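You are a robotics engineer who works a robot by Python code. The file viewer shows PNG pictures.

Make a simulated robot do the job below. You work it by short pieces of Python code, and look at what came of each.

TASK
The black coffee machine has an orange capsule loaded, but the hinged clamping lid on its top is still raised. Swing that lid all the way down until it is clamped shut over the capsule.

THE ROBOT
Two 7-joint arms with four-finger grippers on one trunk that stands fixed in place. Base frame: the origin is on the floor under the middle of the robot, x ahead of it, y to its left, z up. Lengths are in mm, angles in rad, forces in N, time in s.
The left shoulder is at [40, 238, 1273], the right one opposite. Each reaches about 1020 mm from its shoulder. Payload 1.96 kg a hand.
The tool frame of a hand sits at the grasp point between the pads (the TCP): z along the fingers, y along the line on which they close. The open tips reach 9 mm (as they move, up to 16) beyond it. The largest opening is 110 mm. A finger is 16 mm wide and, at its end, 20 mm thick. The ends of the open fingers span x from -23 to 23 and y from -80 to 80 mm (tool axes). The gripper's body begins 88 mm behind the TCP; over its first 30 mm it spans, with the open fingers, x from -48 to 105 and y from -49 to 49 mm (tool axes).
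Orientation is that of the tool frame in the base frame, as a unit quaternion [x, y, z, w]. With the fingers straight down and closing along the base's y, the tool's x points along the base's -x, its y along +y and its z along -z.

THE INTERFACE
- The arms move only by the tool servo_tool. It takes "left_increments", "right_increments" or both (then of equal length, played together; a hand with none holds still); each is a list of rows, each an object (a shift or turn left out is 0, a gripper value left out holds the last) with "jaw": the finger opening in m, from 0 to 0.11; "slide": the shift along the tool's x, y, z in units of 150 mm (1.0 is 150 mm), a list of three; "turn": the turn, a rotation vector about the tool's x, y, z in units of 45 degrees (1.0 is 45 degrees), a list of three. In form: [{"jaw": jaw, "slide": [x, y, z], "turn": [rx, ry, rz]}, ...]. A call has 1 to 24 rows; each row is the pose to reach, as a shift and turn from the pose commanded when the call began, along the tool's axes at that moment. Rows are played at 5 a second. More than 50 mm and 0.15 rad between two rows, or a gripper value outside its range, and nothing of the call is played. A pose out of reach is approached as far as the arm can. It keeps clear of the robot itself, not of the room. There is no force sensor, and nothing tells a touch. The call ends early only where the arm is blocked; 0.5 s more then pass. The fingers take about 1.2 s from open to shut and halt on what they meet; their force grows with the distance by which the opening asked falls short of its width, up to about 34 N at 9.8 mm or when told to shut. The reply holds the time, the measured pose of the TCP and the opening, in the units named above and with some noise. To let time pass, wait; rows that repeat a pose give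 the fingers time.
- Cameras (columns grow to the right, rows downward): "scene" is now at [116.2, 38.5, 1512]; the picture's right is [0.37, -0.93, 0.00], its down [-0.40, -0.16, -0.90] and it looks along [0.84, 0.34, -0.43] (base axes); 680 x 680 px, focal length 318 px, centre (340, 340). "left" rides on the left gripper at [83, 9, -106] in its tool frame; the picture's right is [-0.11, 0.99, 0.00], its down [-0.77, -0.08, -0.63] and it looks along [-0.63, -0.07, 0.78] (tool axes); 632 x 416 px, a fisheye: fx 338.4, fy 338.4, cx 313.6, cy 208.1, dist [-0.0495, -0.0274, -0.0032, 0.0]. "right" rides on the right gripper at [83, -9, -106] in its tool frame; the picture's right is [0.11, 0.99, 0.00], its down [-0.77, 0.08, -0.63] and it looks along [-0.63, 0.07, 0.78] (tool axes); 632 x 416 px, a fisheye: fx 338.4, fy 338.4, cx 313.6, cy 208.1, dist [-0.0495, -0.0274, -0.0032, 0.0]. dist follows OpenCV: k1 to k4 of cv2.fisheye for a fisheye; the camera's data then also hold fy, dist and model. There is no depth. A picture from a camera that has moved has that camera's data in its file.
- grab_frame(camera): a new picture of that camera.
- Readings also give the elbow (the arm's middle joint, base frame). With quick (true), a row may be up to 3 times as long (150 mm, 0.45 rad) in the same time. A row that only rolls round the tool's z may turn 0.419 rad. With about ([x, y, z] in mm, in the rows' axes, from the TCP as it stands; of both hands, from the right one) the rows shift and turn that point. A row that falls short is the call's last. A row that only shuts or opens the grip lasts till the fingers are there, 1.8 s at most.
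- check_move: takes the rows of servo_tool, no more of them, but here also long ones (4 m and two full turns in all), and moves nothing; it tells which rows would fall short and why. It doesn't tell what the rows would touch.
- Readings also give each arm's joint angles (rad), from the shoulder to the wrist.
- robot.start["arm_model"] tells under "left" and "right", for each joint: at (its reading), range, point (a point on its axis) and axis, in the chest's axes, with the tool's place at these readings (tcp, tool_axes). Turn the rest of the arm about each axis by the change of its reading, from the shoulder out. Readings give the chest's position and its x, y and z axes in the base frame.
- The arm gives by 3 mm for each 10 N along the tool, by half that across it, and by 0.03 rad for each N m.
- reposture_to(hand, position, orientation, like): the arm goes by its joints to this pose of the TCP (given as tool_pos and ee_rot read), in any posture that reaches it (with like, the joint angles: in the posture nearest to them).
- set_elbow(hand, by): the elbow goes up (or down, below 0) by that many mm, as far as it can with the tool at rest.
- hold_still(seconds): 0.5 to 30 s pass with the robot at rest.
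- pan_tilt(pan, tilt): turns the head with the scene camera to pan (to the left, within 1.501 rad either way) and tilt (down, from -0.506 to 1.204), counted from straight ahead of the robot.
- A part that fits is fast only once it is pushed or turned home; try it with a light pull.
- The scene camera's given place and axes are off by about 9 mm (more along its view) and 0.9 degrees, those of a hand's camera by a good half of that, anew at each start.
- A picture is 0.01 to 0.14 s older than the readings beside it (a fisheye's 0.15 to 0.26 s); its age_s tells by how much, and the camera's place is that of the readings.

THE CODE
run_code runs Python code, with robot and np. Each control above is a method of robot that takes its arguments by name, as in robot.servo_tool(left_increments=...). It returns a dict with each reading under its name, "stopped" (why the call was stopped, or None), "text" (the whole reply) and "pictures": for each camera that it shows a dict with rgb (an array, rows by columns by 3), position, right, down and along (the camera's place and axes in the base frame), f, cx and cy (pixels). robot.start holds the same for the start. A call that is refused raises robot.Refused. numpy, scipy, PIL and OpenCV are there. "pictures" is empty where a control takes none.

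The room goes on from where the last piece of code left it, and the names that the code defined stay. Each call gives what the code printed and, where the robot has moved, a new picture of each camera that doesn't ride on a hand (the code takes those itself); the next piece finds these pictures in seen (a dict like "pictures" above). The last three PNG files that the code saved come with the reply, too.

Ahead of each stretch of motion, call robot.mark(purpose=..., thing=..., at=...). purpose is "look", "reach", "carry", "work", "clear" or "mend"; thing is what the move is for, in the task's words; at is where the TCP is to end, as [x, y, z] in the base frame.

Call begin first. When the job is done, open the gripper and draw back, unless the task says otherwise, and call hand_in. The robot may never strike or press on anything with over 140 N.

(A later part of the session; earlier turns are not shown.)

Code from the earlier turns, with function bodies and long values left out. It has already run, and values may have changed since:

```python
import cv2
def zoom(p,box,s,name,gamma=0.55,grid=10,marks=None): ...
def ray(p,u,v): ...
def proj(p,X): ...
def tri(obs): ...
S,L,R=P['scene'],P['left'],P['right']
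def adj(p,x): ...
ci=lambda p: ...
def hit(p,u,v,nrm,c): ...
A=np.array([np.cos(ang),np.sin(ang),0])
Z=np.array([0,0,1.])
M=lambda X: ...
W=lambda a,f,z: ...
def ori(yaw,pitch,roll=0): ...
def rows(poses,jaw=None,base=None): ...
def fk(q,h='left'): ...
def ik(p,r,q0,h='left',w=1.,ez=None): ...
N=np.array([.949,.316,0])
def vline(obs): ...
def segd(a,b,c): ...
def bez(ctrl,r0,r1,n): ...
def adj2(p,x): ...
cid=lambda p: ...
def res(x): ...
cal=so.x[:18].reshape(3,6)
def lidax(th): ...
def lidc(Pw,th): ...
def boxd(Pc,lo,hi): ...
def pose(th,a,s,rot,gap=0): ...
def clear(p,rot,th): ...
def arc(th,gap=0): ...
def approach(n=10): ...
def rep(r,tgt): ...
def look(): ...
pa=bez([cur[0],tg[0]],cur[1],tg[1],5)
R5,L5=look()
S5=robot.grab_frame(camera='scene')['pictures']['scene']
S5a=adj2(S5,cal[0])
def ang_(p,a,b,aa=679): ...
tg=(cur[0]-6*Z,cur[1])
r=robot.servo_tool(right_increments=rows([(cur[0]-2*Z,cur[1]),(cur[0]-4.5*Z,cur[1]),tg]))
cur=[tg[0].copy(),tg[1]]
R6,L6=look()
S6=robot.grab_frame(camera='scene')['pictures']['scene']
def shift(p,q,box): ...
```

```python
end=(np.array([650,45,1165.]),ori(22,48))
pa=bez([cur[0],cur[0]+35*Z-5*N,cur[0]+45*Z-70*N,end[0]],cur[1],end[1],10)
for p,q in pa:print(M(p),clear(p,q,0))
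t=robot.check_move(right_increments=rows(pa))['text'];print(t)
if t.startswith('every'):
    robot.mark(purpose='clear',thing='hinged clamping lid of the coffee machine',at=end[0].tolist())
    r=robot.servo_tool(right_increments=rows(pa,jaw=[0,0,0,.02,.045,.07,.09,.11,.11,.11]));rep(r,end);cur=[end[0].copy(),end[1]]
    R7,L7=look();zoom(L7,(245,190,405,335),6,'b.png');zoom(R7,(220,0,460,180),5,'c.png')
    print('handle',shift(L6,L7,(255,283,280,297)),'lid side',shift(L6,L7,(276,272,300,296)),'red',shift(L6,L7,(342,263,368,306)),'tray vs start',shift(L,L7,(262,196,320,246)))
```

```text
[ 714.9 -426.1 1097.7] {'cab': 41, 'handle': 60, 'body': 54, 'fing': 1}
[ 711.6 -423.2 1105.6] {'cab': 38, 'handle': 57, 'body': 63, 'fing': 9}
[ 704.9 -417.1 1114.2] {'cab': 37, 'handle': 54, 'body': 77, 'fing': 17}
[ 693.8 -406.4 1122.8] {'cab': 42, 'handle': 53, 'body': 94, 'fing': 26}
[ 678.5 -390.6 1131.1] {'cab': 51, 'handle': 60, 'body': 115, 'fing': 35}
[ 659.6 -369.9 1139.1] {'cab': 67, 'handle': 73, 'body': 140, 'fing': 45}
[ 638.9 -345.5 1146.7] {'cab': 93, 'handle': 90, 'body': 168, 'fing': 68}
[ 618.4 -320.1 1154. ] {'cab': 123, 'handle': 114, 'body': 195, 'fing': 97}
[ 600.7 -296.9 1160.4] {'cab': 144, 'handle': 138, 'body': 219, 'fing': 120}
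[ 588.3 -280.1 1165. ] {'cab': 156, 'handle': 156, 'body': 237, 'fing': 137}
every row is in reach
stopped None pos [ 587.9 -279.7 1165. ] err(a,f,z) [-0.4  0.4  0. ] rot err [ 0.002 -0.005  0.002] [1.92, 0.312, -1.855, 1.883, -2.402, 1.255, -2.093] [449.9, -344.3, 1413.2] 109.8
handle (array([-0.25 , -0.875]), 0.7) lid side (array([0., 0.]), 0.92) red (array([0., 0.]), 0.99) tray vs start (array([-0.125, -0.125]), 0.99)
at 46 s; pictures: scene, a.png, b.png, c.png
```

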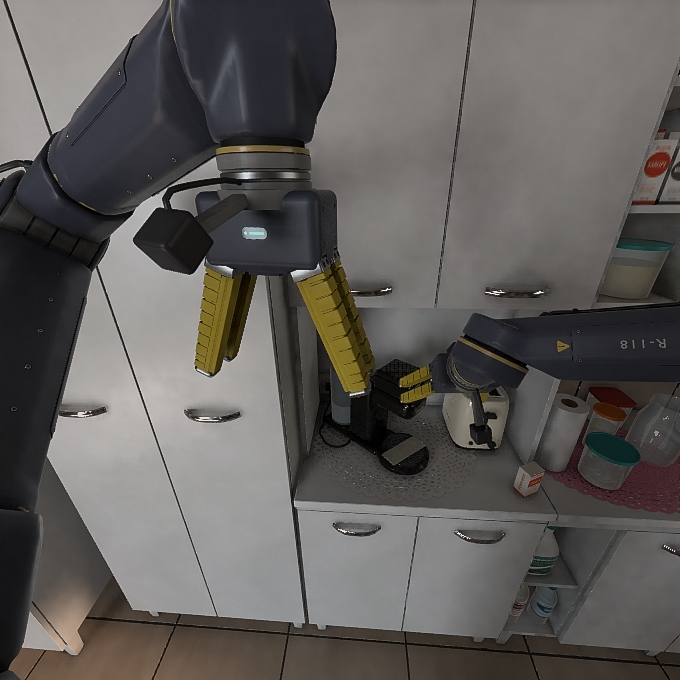

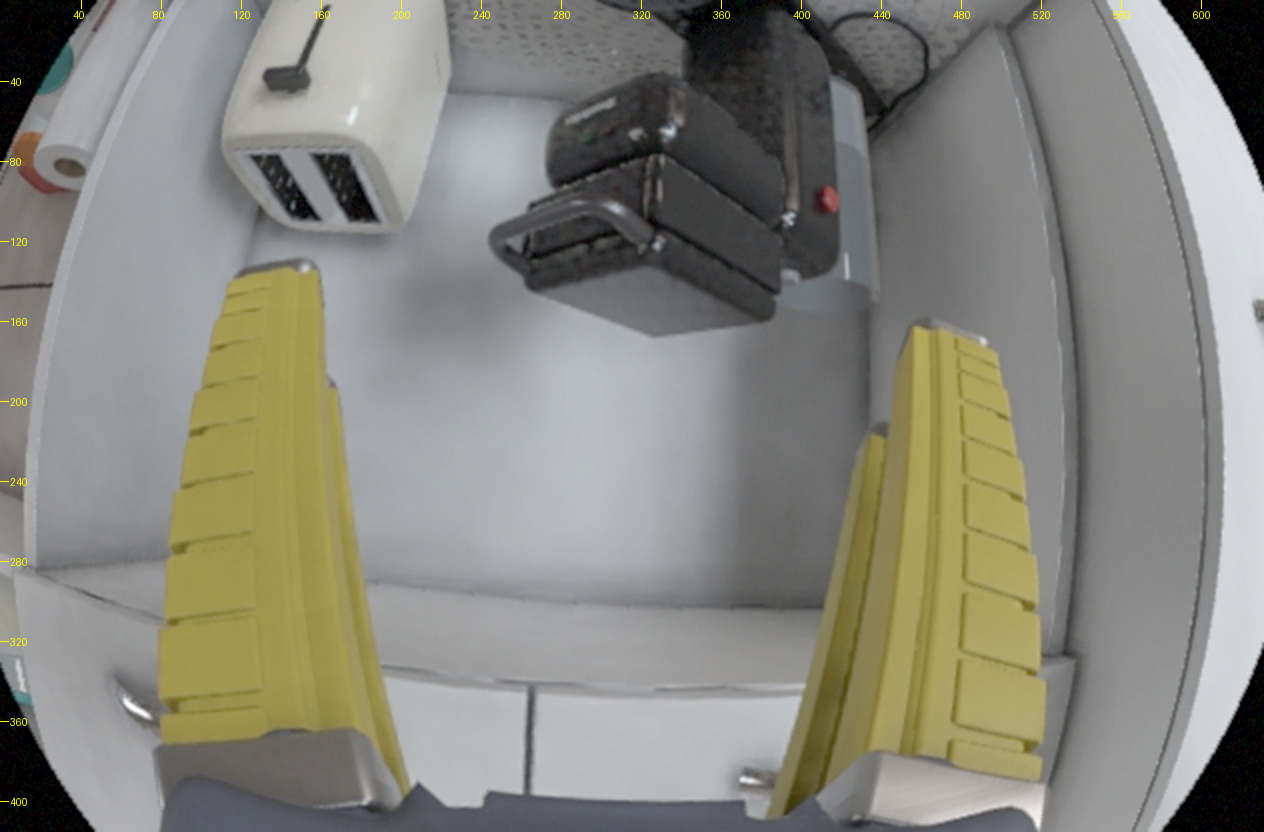

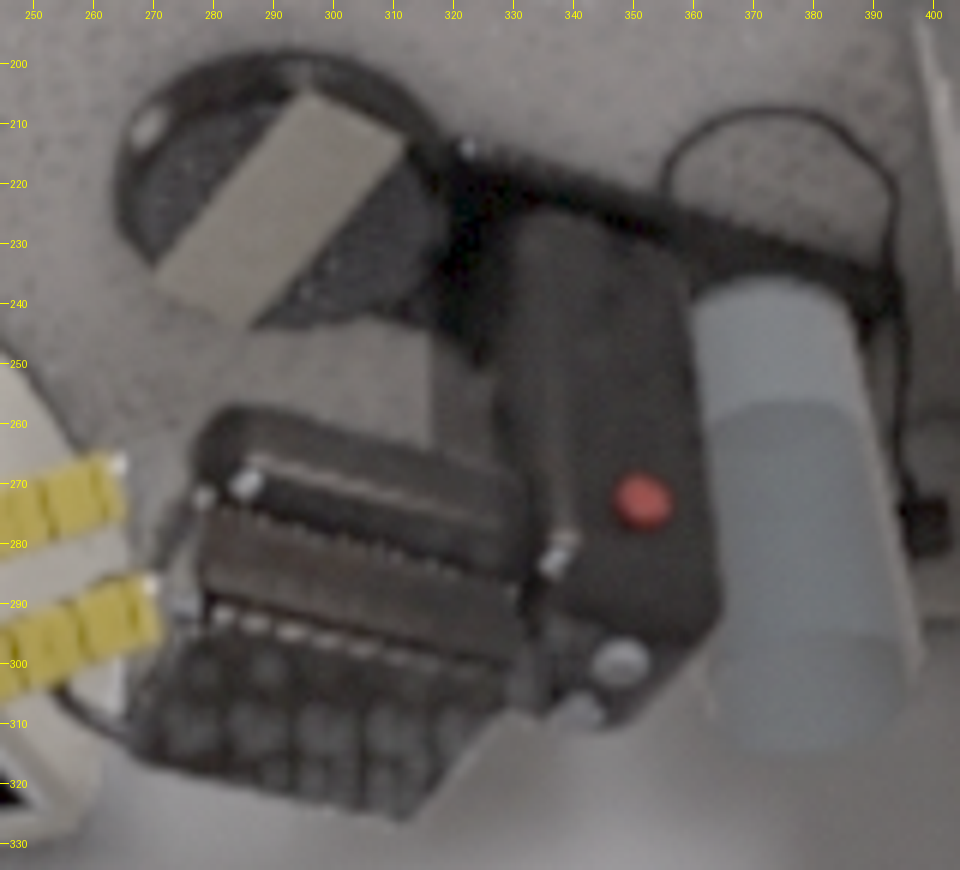

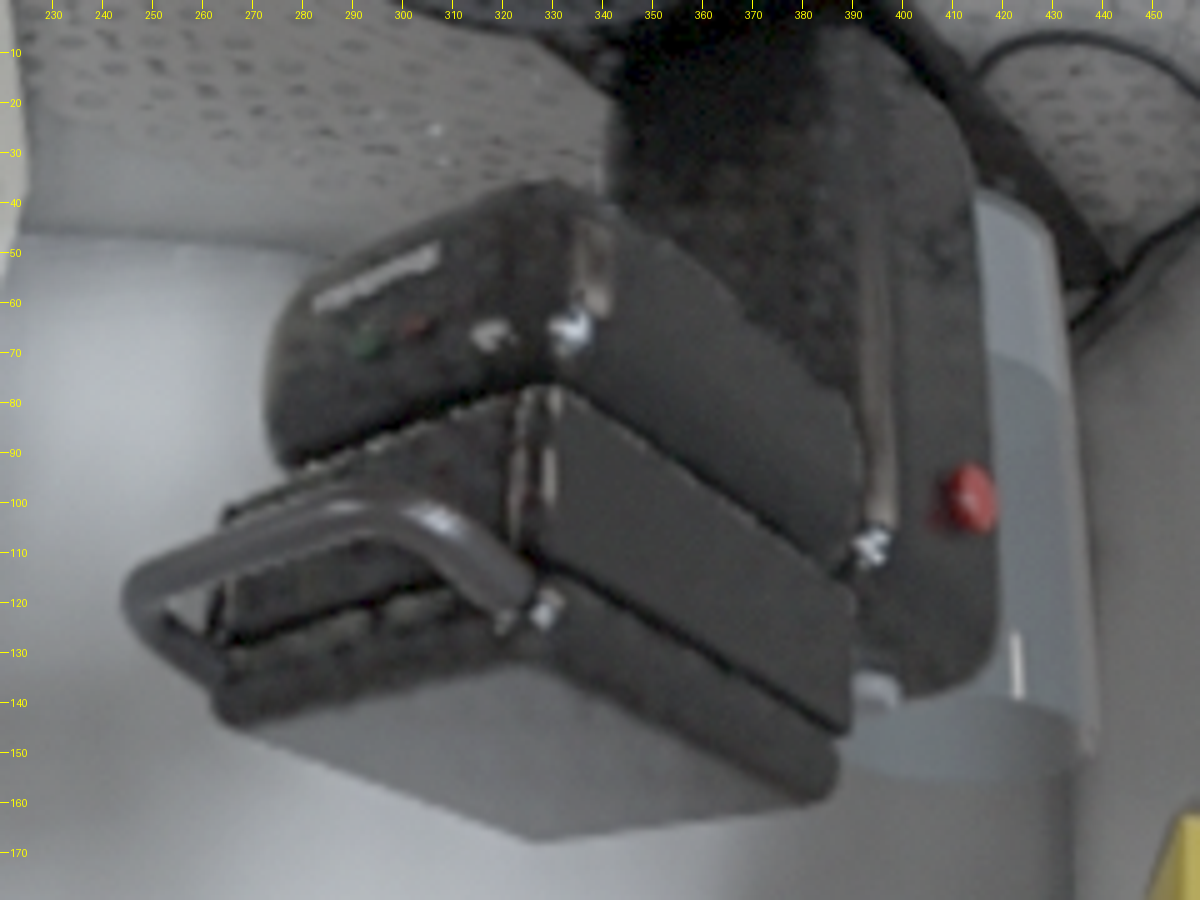

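Request:
hand_in()

```text
Handed in.
```

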